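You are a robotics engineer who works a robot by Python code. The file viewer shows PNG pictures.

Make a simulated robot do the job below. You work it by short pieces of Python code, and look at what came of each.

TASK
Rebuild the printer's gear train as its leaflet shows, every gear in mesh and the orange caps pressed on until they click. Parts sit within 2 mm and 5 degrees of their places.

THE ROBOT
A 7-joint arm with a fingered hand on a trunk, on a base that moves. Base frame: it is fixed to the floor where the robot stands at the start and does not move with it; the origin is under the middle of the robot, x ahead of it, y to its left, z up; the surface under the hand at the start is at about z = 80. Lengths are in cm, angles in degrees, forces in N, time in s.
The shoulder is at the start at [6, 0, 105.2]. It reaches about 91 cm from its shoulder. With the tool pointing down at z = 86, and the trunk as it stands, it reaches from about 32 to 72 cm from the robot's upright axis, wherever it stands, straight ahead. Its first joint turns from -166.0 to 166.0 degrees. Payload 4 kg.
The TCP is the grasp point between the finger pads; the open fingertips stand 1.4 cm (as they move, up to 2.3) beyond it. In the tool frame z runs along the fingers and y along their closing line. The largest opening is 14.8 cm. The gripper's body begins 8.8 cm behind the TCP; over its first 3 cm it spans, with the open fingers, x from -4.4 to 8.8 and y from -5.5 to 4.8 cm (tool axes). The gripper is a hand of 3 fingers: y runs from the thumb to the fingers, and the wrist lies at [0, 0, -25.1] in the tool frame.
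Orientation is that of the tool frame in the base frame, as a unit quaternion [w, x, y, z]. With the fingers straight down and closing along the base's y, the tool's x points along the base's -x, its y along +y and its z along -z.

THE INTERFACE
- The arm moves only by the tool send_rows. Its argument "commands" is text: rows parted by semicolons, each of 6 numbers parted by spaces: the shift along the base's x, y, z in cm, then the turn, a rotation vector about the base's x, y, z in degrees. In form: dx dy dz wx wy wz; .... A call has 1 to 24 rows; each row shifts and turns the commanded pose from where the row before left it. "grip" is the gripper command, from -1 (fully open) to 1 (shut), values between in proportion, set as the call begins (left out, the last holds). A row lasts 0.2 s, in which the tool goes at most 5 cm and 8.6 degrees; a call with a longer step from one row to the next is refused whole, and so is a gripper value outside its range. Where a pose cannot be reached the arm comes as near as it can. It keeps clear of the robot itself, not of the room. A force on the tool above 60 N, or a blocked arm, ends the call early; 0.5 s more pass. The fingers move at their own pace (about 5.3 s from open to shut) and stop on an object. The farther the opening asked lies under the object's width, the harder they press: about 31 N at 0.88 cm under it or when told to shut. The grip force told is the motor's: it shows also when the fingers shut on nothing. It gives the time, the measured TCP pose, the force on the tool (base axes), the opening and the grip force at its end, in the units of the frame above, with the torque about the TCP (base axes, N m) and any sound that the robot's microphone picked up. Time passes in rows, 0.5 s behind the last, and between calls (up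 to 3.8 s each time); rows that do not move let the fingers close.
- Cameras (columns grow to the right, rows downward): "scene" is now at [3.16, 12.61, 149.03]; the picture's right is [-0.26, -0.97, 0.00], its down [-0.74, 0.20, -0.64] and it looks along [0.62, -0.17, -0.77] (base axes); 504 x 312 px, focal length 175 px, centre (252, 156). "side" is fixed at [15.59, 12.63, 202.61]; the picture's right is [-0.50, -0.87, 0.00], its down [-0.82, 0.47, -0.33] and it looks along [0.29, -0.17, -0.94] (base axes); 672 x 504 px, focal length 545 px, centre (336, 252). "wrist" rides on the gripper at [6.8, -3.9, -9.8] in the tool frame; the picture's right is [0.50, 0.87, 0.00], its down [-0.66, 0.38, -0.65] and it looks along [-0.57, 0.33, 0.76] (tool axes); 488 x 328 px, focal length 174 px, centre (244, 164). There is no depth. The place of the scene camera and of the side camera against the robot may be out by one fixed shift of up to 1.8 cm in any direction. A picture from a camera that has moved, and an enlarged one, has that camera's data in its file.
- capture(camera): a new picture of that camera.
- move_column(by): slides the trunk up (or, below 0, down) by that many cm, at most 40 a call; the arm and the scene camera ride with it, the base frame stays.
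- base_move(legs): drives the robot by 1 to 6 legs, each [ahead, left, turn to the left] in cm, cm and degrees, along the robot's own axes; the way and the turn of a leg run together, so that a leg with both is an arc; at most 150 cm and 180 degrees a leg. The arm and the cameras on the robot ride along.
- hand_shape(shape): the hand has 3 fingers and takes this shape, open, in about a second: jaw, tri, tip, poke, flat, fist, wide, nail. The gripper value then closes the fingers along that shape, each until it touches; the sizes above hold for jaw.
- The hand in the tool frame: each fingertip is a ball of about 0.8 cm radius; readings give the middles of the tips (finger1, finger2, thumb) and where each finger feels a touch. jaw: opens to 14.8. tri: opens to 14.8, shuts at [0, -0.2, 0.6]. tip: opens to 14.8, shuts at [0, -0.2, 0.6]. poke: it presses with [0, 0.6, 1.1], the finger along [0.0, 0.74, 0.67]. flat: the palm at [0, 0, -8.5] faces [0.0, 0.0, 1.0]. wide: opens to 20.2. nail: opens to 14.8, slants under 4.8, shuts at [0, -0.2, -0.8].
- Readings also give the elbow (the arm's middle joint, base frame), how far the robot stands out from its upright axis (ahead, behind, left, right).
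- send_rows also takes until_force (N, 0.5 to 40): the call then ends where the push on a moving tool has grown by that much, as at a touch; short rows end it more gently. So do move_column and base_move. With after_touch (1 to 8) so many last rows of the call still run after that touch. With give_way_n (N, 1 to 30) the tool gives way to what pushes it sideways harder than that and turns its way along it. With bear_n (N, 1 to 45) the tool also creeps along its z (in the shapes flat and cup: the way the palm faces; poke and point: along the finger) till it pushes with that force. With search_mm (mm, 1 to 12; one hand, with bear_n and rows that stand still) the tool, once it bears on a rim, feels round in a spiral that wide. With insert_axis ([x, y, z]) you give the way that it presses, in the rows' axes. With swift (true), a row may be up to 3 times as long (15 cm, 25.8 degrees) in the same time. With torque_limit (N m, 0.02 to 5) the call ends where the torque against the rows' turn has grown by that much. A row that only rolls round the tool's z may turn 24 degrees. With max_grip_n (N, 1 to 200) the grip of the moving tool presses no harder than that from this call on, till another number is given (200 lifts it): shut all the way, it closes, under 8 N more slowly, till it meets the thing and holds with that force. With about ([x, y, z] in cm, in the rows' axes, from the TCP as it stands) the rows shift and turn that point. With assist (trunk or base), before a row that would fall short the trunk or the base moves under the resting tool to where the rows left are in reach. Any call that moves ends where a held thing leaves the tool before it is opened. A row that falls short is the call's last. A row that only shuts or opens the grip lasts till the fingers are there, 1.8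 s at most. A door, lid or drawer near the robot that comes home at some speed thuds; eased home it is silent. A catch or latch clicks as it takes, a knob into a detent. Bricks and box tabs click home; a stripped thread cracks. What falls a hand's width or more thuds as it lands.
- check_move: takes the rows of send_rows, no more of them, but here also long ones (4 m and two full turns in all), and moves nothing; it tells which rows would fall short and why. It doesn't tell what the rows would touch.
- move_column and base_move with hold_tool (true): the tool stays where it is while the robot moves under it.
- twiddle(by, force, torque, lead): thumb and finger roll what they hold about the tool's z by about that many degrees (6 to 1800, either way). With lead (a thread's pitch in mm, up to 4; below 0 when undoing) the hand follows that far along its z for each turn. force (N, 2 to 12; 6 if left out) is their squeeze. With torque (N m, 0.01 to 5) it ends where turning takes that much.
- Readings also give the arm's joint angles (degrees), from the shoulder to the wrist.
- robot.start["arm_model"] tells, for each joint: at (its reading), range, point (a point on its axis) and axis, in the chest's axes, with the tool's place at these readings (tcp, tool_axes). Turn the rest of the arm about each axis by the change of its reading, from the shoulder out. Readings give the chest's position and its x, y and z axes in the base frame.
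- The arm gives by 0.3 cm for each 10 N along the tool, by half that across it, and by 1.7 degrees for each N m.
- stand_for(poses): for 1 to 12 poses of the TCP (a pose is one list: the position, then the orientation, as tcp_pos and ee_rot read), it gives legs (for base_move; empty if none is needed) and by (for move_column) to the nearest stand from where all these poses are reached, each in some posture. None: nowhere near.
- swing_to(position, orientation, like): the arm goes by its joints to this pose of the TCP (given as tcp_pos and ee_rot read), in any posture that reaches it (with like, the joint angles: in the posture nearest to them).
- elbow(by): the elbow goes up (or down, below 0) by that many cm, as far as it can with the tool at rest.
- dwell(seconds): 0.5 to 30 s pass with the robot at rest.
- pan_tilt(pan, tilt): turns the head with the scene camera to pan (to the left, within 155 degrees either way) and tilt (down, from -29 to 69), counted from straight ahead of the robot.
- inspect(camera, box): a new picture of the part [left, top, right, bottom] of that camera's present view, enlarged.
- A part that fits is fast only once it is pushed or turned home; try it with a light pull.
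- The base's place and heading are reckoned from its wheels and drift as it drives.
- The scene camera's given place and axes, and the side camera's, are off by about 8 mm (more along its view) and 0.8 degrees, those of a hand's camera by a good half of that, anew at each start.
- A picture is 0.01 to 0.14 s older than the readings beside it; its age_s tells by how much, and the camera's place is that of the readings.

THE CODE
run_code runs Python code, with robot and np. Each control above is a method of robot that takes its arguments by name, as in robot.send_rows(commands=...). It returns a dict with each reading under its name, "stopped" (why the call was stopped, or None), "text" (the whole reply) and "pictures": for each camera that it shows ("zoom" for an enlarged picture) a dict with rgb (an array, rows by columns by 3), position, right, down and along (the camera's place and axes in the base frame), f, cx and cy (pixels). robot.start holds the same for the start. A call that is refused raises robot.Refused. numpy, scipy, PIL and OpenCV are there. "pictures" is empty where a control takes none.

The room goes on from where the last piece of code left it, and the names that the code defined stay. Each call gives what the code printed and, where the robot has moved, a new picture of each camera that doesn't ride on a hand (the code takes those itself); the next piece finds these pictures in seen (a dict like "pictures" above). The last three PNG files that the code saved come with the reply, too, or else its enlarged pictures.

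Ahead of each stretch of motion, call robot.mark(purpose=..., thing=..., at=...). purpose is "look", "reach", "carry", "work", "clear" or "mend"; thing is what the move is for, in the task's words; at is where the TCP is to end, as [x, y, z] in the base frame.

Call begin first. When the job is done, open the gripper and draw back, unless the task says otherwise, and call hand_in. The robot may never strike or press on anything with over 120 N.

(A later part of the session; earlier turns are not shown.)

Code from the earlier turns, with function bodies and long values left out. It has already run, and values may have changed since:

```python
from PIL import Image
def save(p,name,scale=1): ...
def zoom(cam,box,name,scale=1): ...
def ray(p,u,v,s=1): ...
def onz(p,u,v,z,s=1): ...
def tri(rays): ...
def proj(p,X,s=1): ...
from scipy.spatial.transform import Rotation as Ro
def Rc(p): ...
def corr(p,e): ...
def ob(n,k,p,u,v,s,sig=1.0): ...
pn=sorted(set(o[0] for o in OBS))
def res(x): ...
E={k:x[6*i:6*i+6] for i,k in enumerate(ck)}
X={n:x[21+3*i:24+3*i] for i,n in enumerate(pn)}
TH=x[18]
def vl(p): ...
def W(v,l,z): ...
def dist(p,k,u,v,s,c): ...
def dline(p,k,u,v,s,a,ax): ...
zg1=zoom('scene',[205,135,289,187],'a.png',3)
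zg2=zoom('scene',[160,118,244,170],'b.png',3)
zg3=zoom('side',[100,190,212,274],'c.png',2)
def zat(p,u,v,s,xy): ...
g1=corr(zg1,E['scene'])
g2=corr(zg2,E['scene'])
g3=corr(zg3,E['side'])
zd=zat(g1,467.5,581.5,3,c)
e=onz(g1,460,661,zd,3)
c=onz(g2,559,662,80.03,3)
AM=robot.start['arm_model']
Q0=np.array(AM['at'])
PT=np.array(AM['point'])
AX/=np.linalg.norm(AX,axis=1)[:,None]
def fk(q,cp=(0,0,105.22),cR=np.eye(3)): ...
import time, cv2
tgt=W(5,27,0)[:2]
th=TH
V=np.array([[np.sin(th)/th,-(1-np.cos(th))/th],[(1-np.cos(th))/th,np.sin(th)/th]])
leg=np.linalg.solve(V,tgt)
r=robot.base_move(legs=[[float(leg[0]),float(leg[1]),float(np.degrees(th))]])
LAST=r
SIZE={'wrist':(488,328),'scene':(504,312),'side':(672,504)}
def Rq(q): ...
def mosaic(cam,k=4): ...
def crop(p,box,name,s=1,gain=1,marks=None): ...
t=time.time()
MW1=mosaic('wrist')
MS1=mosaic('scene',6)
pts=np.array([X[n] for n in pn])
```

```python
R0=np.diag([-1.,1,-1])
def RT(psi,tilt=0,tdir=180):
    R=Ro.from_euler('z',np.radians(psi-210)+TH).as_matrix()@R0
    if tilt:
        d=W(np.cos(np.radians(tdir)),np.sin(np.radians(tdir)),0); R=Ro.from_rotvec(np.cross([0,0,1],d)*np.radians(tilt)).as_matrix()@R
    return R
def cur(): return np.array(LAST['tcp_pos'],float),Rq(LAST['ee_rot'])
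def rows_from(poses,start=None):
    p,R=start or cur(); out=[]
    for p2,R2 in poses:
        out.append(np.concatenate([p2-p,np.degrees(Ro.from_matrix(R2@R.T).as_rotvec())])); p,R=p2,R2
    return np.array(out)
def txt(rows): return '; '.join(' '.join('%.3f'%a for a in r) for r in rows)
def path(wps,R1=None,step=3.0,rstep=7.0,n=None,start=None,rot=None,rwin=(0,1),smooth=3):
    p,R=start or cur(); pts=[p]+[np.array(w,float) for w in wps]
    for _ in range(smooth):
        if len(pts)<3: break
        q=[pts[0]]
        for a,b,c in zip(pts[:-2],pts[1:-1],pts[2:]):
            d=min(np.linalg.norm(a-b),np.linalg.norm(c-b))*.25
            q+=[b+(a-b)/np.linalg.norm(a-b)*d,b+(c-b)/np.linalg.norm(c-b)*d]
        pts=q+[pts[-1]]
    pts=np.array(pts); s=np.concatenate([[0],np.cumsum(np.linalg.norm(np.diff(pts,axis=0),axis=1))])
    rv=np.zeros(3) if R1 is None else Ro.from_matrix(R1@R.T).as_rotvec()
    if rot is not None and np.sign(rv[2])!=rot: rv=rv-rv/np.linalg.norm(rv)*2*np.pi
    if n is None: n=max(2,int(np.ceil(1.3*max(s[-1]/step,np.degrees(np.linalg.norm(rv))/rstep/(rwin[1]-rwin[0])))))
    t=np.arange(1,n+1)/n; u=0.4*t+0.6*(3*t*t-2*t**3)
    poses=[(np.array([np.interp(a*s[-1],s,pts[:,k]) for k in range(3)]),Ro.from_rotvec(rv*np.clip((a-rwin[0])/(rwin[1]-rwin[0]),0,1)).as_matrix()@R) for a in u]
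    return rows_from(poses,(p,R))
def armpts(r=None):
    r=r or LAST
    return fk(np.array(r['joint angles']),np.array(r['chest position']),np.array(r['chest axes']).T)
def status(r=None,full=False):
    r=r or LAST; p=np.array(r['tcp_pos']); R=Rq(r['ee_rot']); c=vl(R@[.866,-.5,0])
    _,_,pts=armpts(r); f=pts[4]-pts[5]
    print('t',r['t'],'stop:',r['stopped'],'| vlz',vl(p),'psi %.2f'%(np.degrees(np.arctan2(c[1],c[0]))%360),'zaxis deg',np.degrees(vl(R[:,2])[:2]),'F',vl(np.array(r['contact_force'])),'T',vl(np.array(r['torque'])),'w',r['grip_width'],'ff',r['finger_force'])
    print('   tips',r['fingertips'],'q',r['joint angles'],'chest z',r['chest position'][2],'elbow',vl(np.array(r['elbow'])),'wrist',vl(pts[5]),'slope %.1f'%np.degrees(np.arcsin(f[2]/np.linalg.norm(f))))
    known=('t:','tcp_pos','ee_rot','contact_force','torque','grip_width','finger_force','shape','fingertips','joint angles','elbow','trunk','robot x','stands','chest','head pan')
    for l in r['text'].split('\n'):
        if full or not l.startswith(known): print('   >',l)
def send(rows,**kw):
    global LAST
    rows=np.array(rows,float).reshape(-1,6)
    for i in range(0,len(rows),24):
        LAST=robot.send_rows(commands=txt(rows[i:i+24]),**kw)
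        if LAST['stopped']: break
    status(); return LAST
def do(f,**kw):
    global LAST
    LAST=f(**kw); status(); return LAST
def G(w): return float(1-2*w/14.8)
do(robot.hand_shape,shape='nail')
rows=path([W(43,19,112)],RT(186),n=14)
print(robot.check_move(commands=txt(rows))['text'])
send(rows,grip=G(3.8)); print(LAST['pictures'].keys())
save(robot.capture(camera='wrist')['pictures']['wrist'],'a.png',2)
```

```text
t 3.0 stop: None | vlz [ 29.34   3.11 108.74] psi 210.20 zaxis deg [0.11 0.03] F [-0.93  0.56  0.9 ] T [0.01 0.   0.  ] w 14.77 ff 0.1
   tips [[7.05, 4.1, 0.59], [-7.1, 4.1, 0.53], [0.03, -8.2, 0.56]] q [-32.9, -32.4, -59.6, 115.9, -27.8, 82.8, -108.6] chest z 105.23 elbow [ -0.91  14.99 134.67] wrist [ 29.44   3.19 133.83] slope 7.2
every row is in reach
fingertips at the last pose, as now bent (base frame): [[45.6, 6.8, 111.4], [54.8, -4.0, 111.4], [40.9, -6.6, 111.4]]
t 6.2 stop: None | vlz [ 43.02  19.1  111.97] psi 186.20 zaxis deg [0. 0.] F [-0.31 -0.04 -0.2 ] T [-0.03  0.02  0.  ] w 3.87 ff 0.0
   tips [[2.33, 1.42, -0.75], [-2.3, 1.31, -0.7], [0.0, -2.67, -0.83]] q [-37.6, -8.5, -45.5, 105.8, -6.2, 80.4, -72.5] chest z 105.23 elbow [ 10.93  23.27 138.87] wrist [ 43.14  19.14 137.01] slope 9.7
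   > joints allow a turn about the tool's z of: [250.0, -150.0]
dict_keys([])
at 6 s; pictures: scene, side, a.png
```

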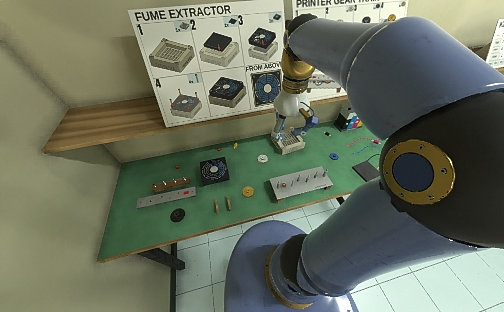

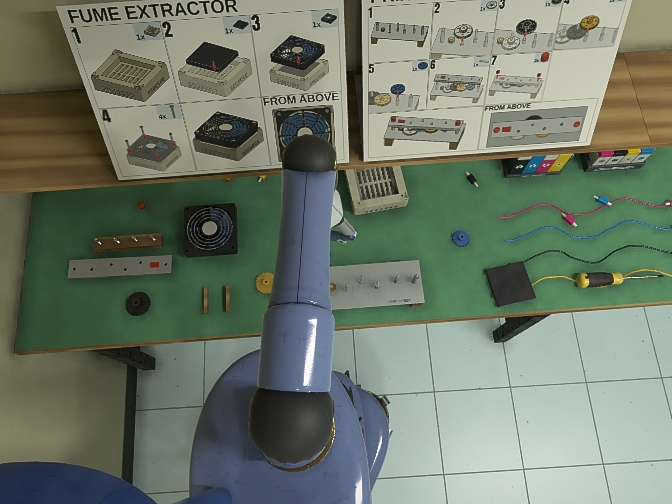

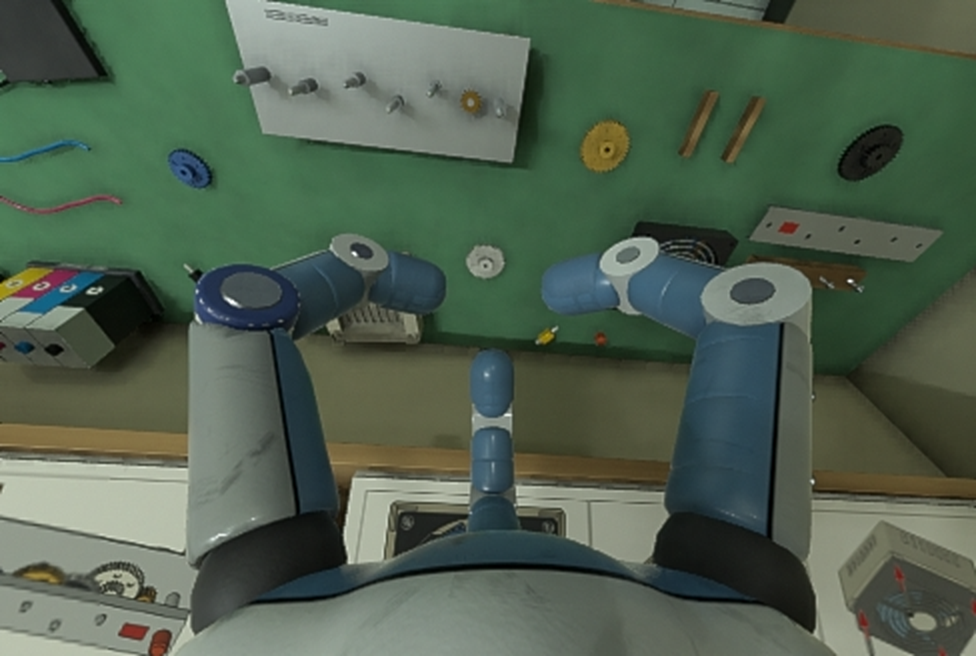

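```python
MW2=mosaic('wrist')
crop(MW2,[500,400,1450,1000],'a.png',1.3,1.3)
zf=zoom('scene',[250,95,334,147],'b.png',2.5)
zoom('side',[290,180,402,264],'c.png',1.5)
```

```text
at 6 s; pictures: a.png, b.png, c.png
```

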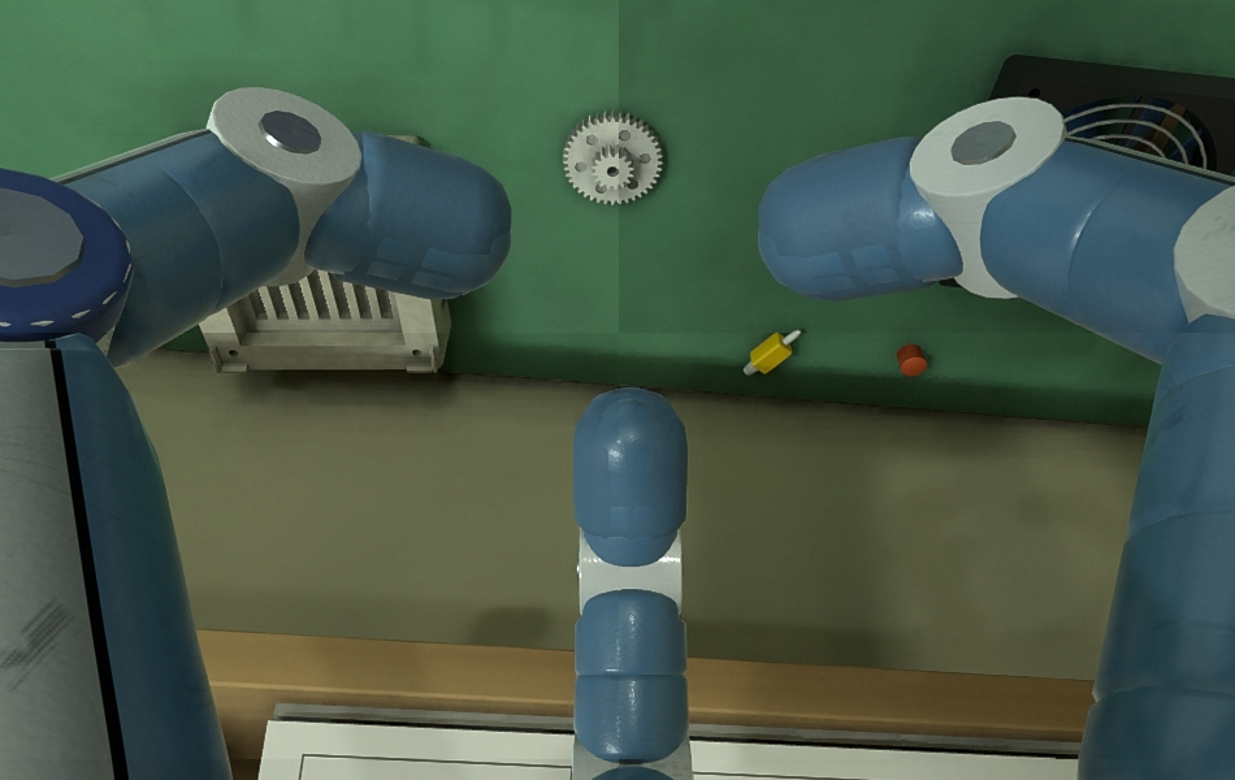

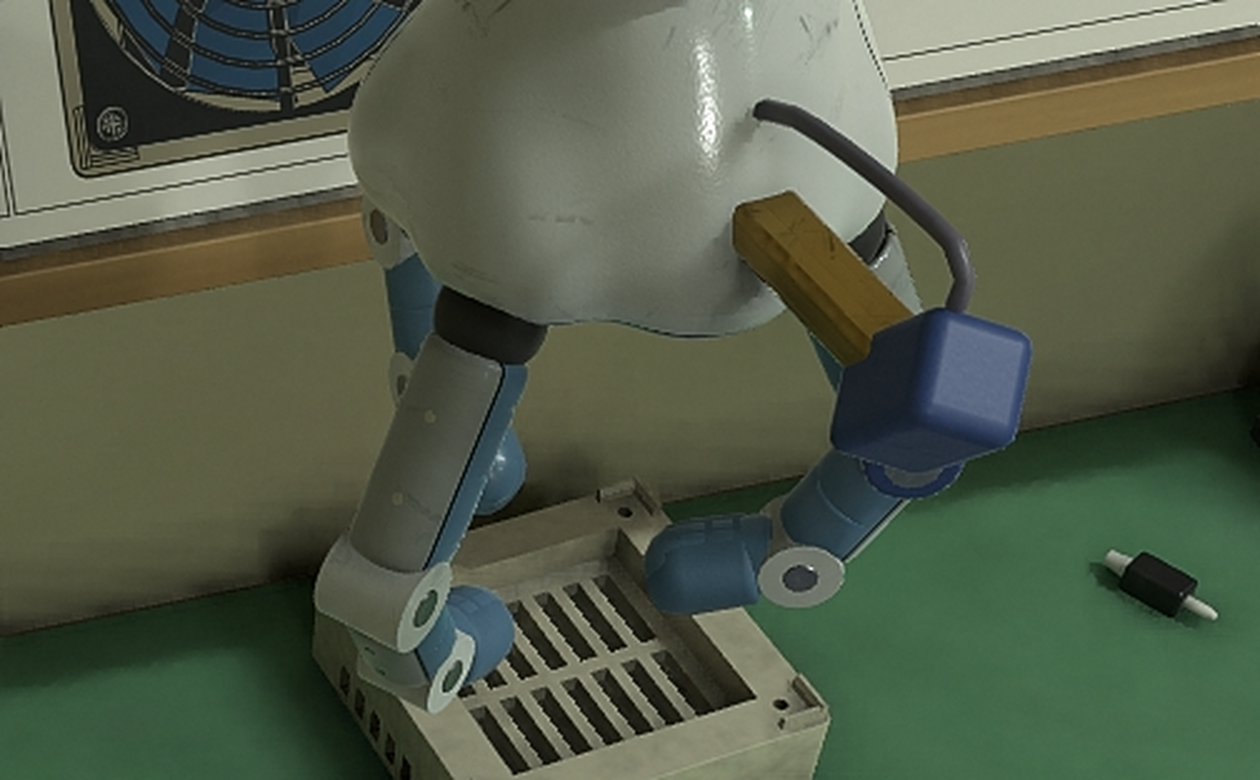

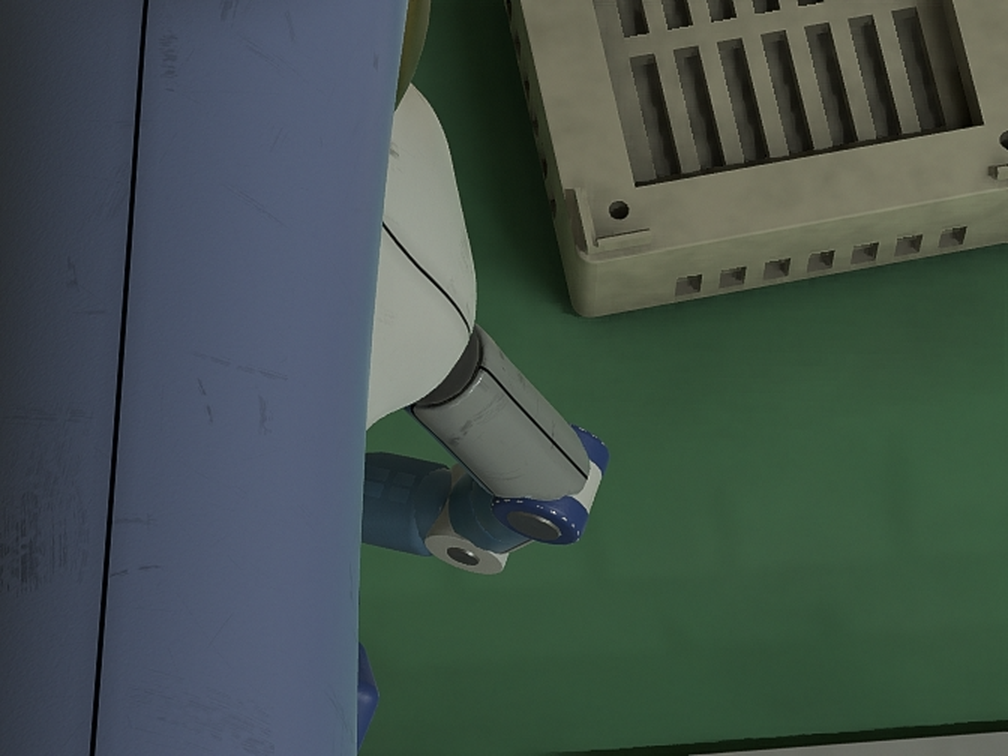

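```python
def tool_cam(M,e=None):
    q=corr(M,E['wrist'] if e is None else e); p=np.array(M['state']['tcp_pos']); R=Rq(M['state']['ee_rot'])
    q['position']=R.T@(q['position']-p)
    for k in ('right','down','along'): q[k]=R.T@q[k]
    return q
tc=tool_cam(MW2); print(tc['position'],tool_cam(MW2,np.zeros(6))['position'],tool_cam(MW1,np.zeros(6))['position'])
for (u,v,off) in [(500+290/1.3,400+132/1.3,.82),(492,580,.95),(500+511/1.3,400+228/1.3,0),(500+450/1.3,400+226/1.3,0),(500+240/1.3,400+89/1.3,.75),(500+345/1.3,400+182/1.3,.75)]:
    o,d=ray(tc,u,v); print(o+d*(off-o[0])/d[0])
q=corr(zf,E['scene']); p,R=cur()
for (u,v,off) in [(800,578,.82),(800,607,.75),(843,575,.75),(645,570,0),(675,613,0),(690,568,0)]:
    o,d=ray(q,u,v,2.5); o=R.T@(o-p); d=R.T@d; print('sc',o+d*(off-o[0])/d[0])
do(robot.move_column,by=-22)
MW3=mosaic('wrist')
crop(MW3,[0,0,1952,1312],'a.png',.7,1.2,proj(corr(MW3,E['wrist']),pts))
```

```text
[ 6.54 -4.03 -9.75] [ 6.62 -3.93 -9.66] [ 6.61 -3.84 -9.69]
[ 0.82 -4.71 -1.17]
[ 0.95 -6.14 -4.25]
[ 0.   -1.88  0.17]
[ 0.   -2.67 -0.36]
[ 0.75 -5.36 -0.72]
[ 0.75 -4.01 -1.49]
sc [ 0.82 -4.28 -0.96]
sc [ 0.75 -4.45 -0.13]
sc [ 0.75 -5.08 -1.07]
sc [ 0.   -1.43 -0.05]
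sc [ 0.   -2.22  1.05]
sc [ 0.   -2.3  -0.21]
t 9.2 stop: None | vlz [43.09 19.03 90.21] psi 186.20 zaxis deg [0. 0.] F [-1.06  0.83 -2.  ] T [-0.01 -0.    0.03] w 3.83 ff 0.0
   tips [[2.31, 1.23, -0.82], [-2.3, 1.31, -0.7], [0.0, -2.67, -0.83]] q [-38.8, -8.7, -46.5, 105.6, -6.4, 80.6, -72.3] chest z 83.23 elbow [ 10.69  22.83 116.95] wrist [ 43.21  18.95 115.13] slope 9.5
at 9 s; pictures: scene, side, a.png
```

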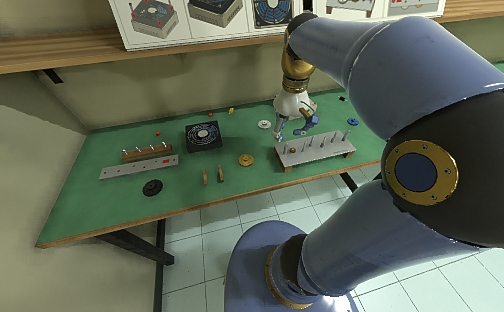

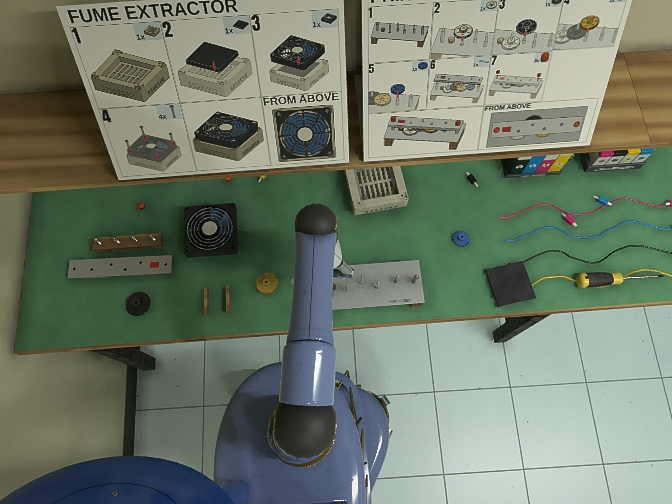

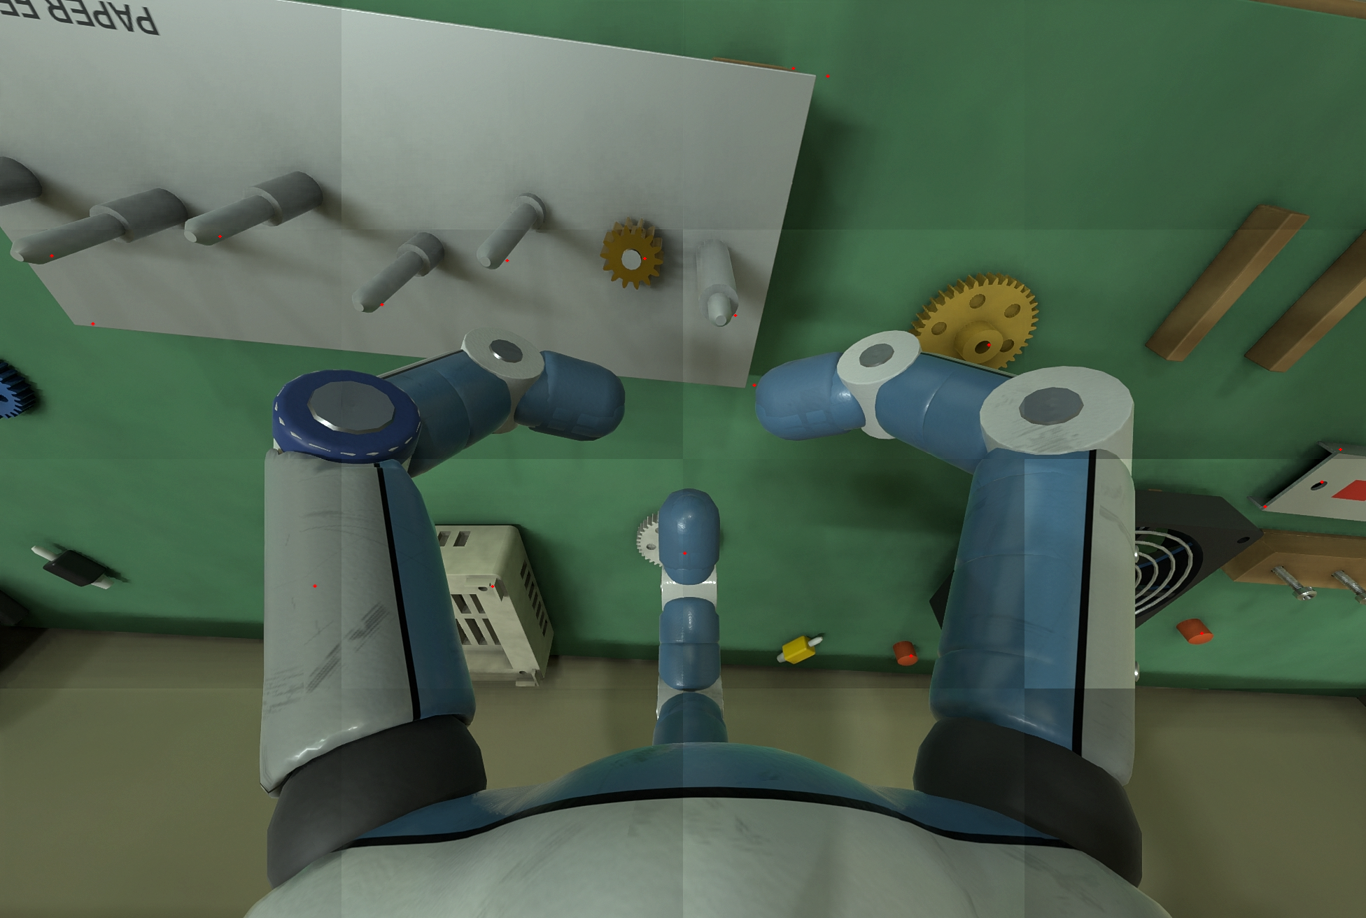

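```python
MS3=mosaic('scene',6)
crop(MW3,[0,200,700,520],'a.png',2,1.3)
crop(MW3,[620,70,1220,590],'b.png',2,1.3)
crop(MS3,[1500,650,2200,1060],'c.png',2,1.3)
```

```text
at 9 s; pictures: a.png, b.png, c.png
```

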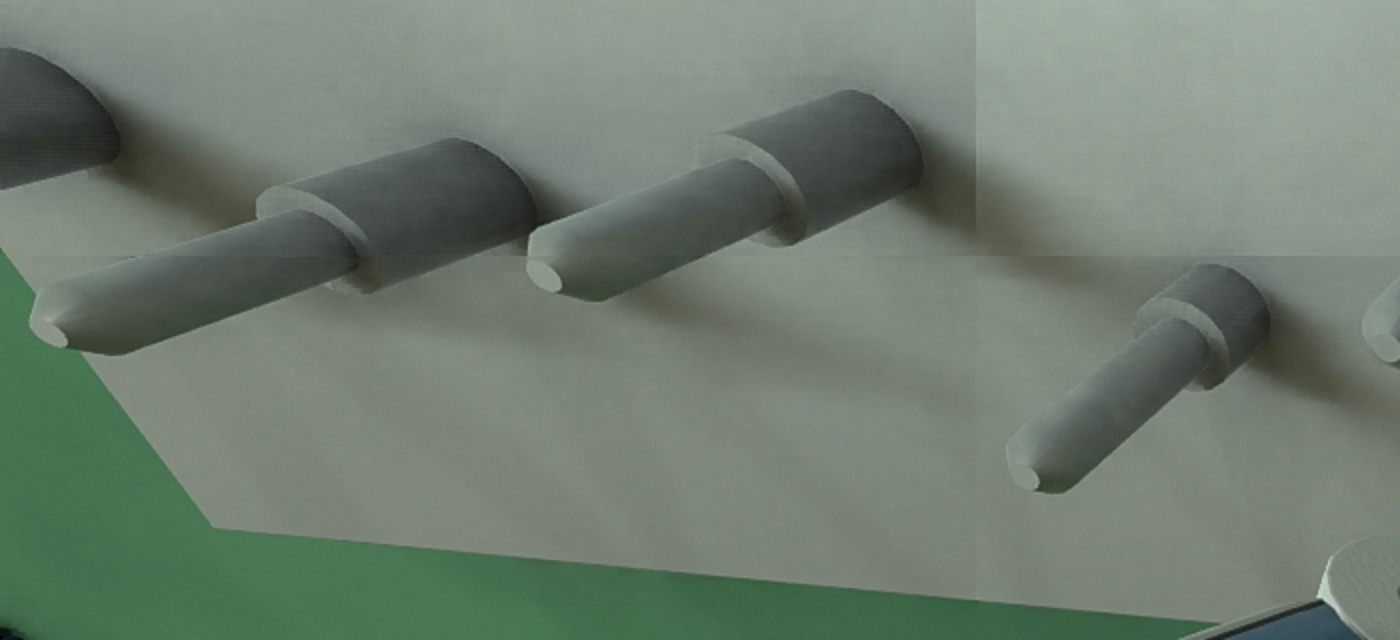

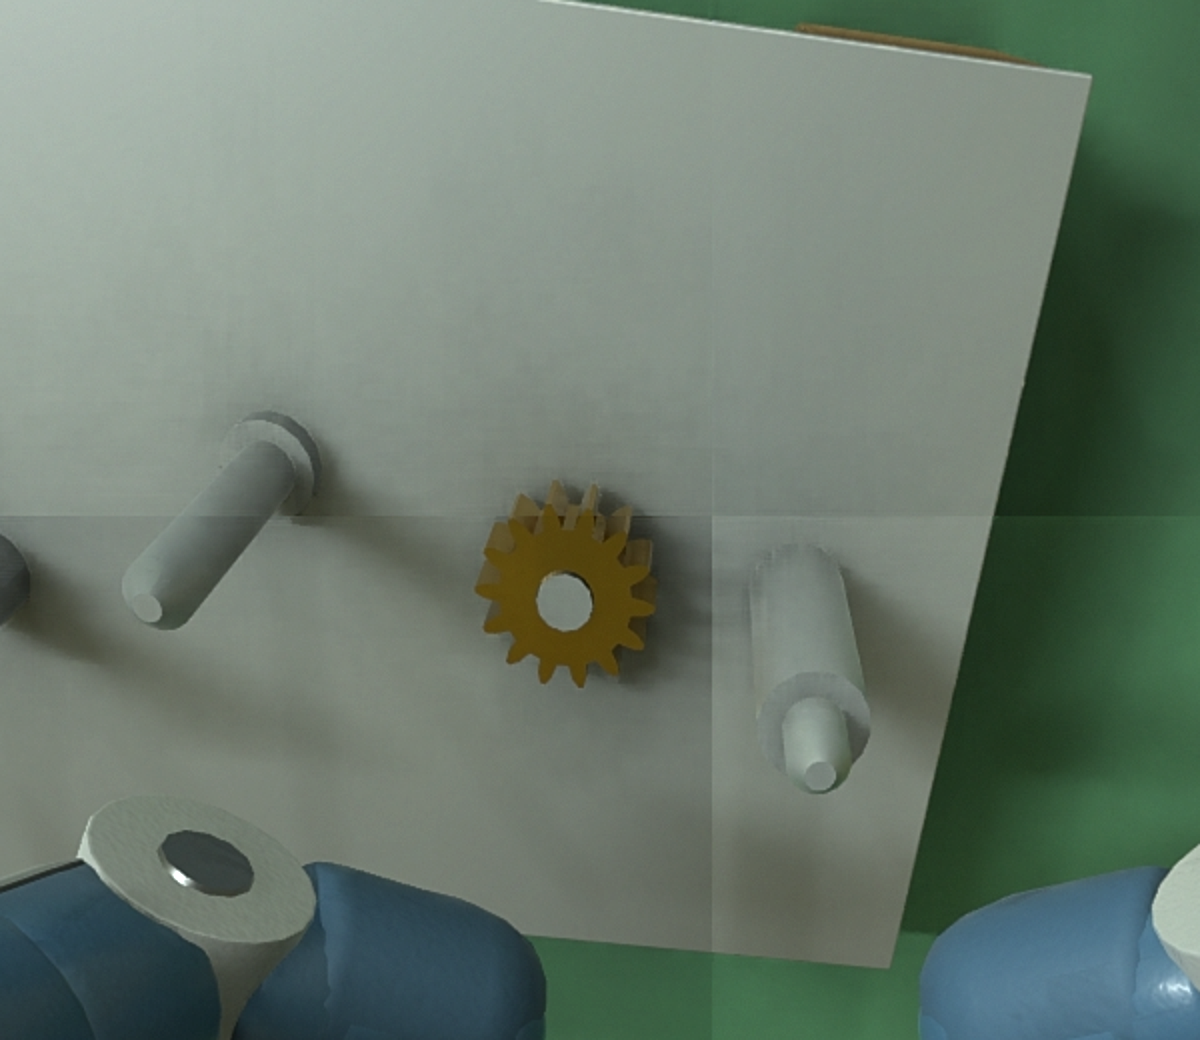

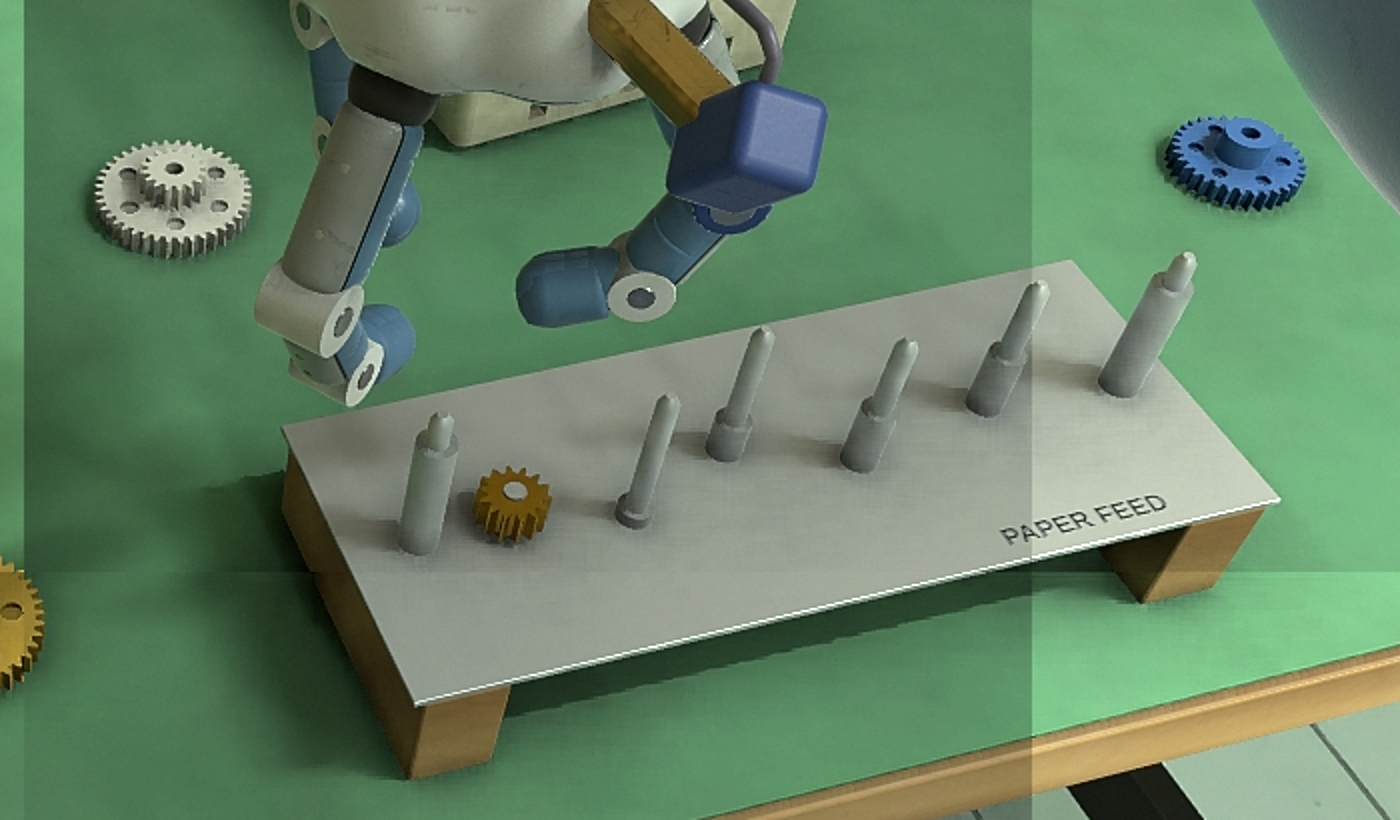

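```python
crop(MW2,[330,0,1280,580],'a.png',1.5,1.2)
crop(MW1,[660,300,1310,930],'b.png',1.7,1.3)
crop(MS1,[1420,840,2060,1240],'c.png',2,1.3)
```

```text
at 9 s; pictures: a.png, b.png, c.png
```

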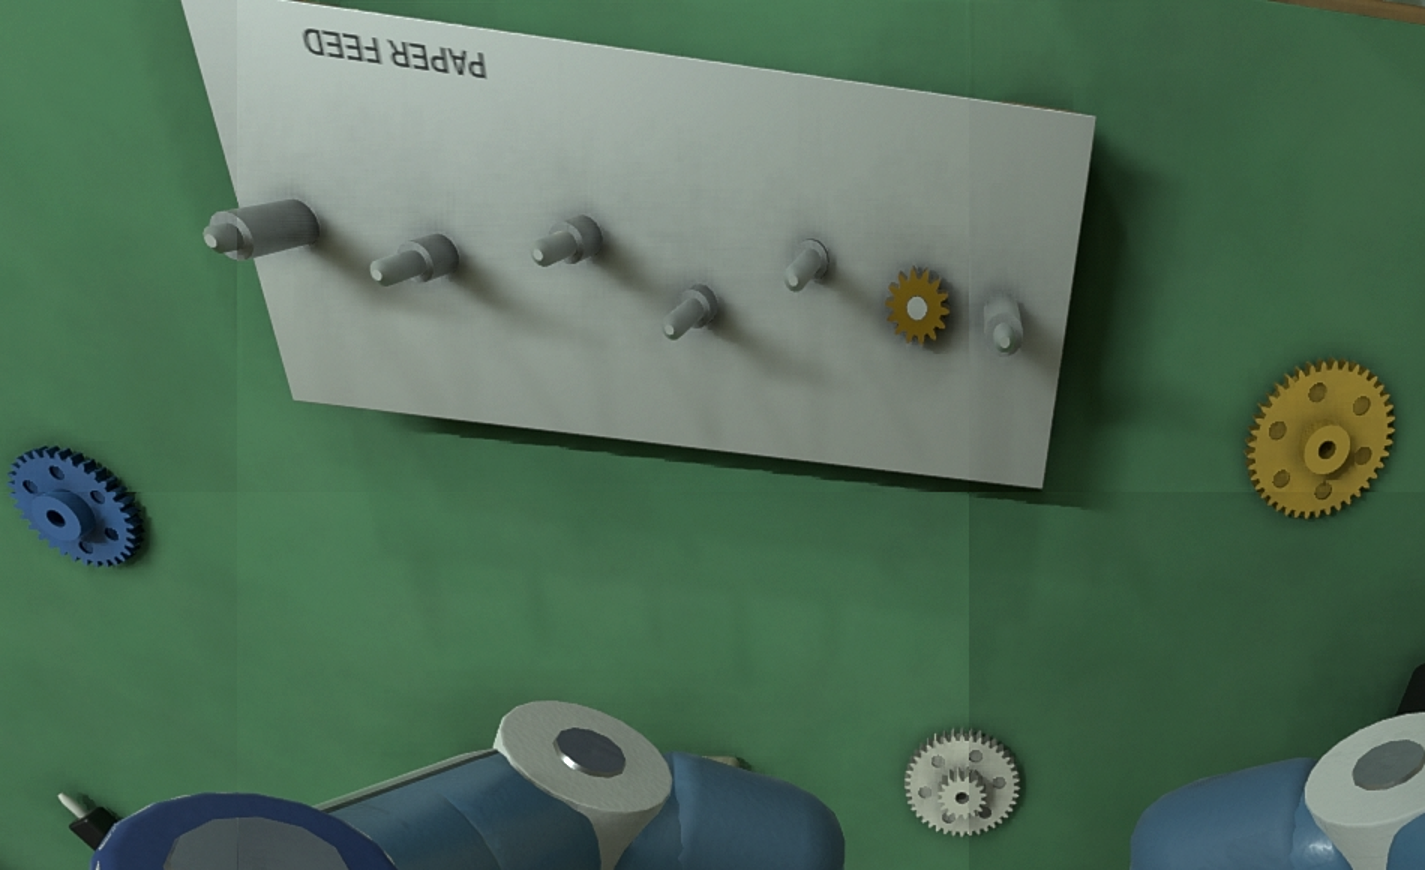

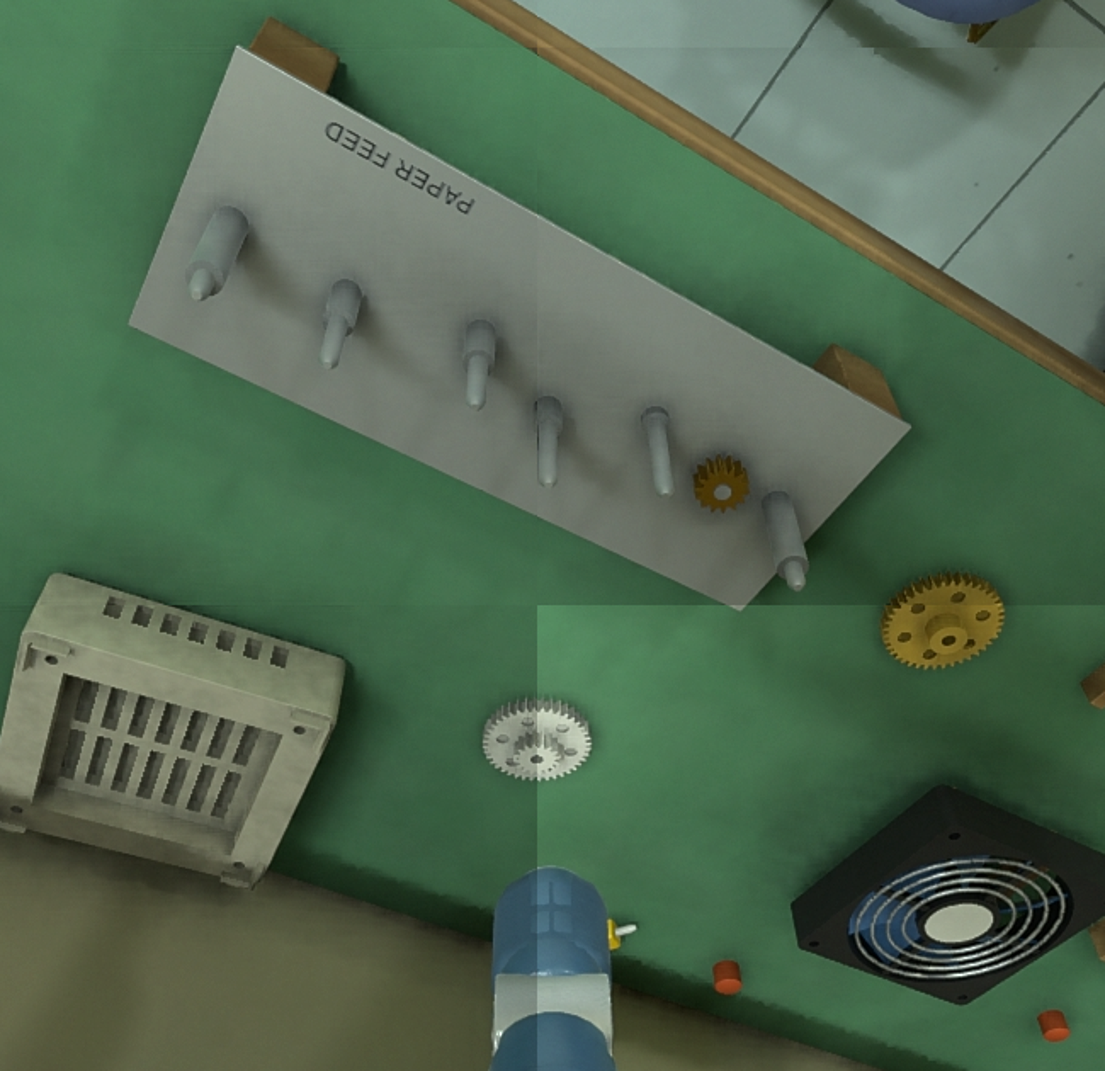

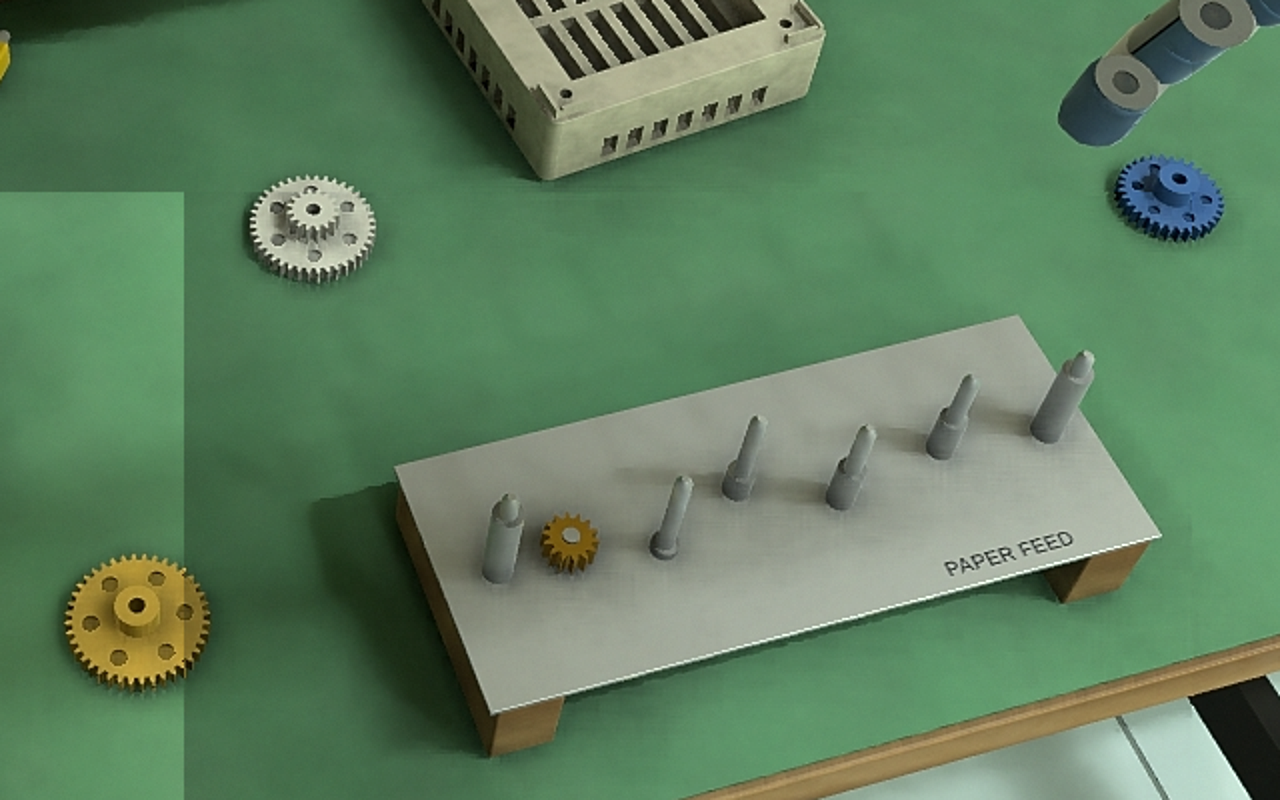

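```python
crop(MW2,[1150,220,1900,720],'a.png',1.8,1.3)
crop(MS3,[0,250,1500,1250],'b.png',1,1.4)
crop(MS1,[800,860,1400,1350],'c.png',2,1.3)
```

```text
at 9 s; pictures: a.png, b.png, c.png
```

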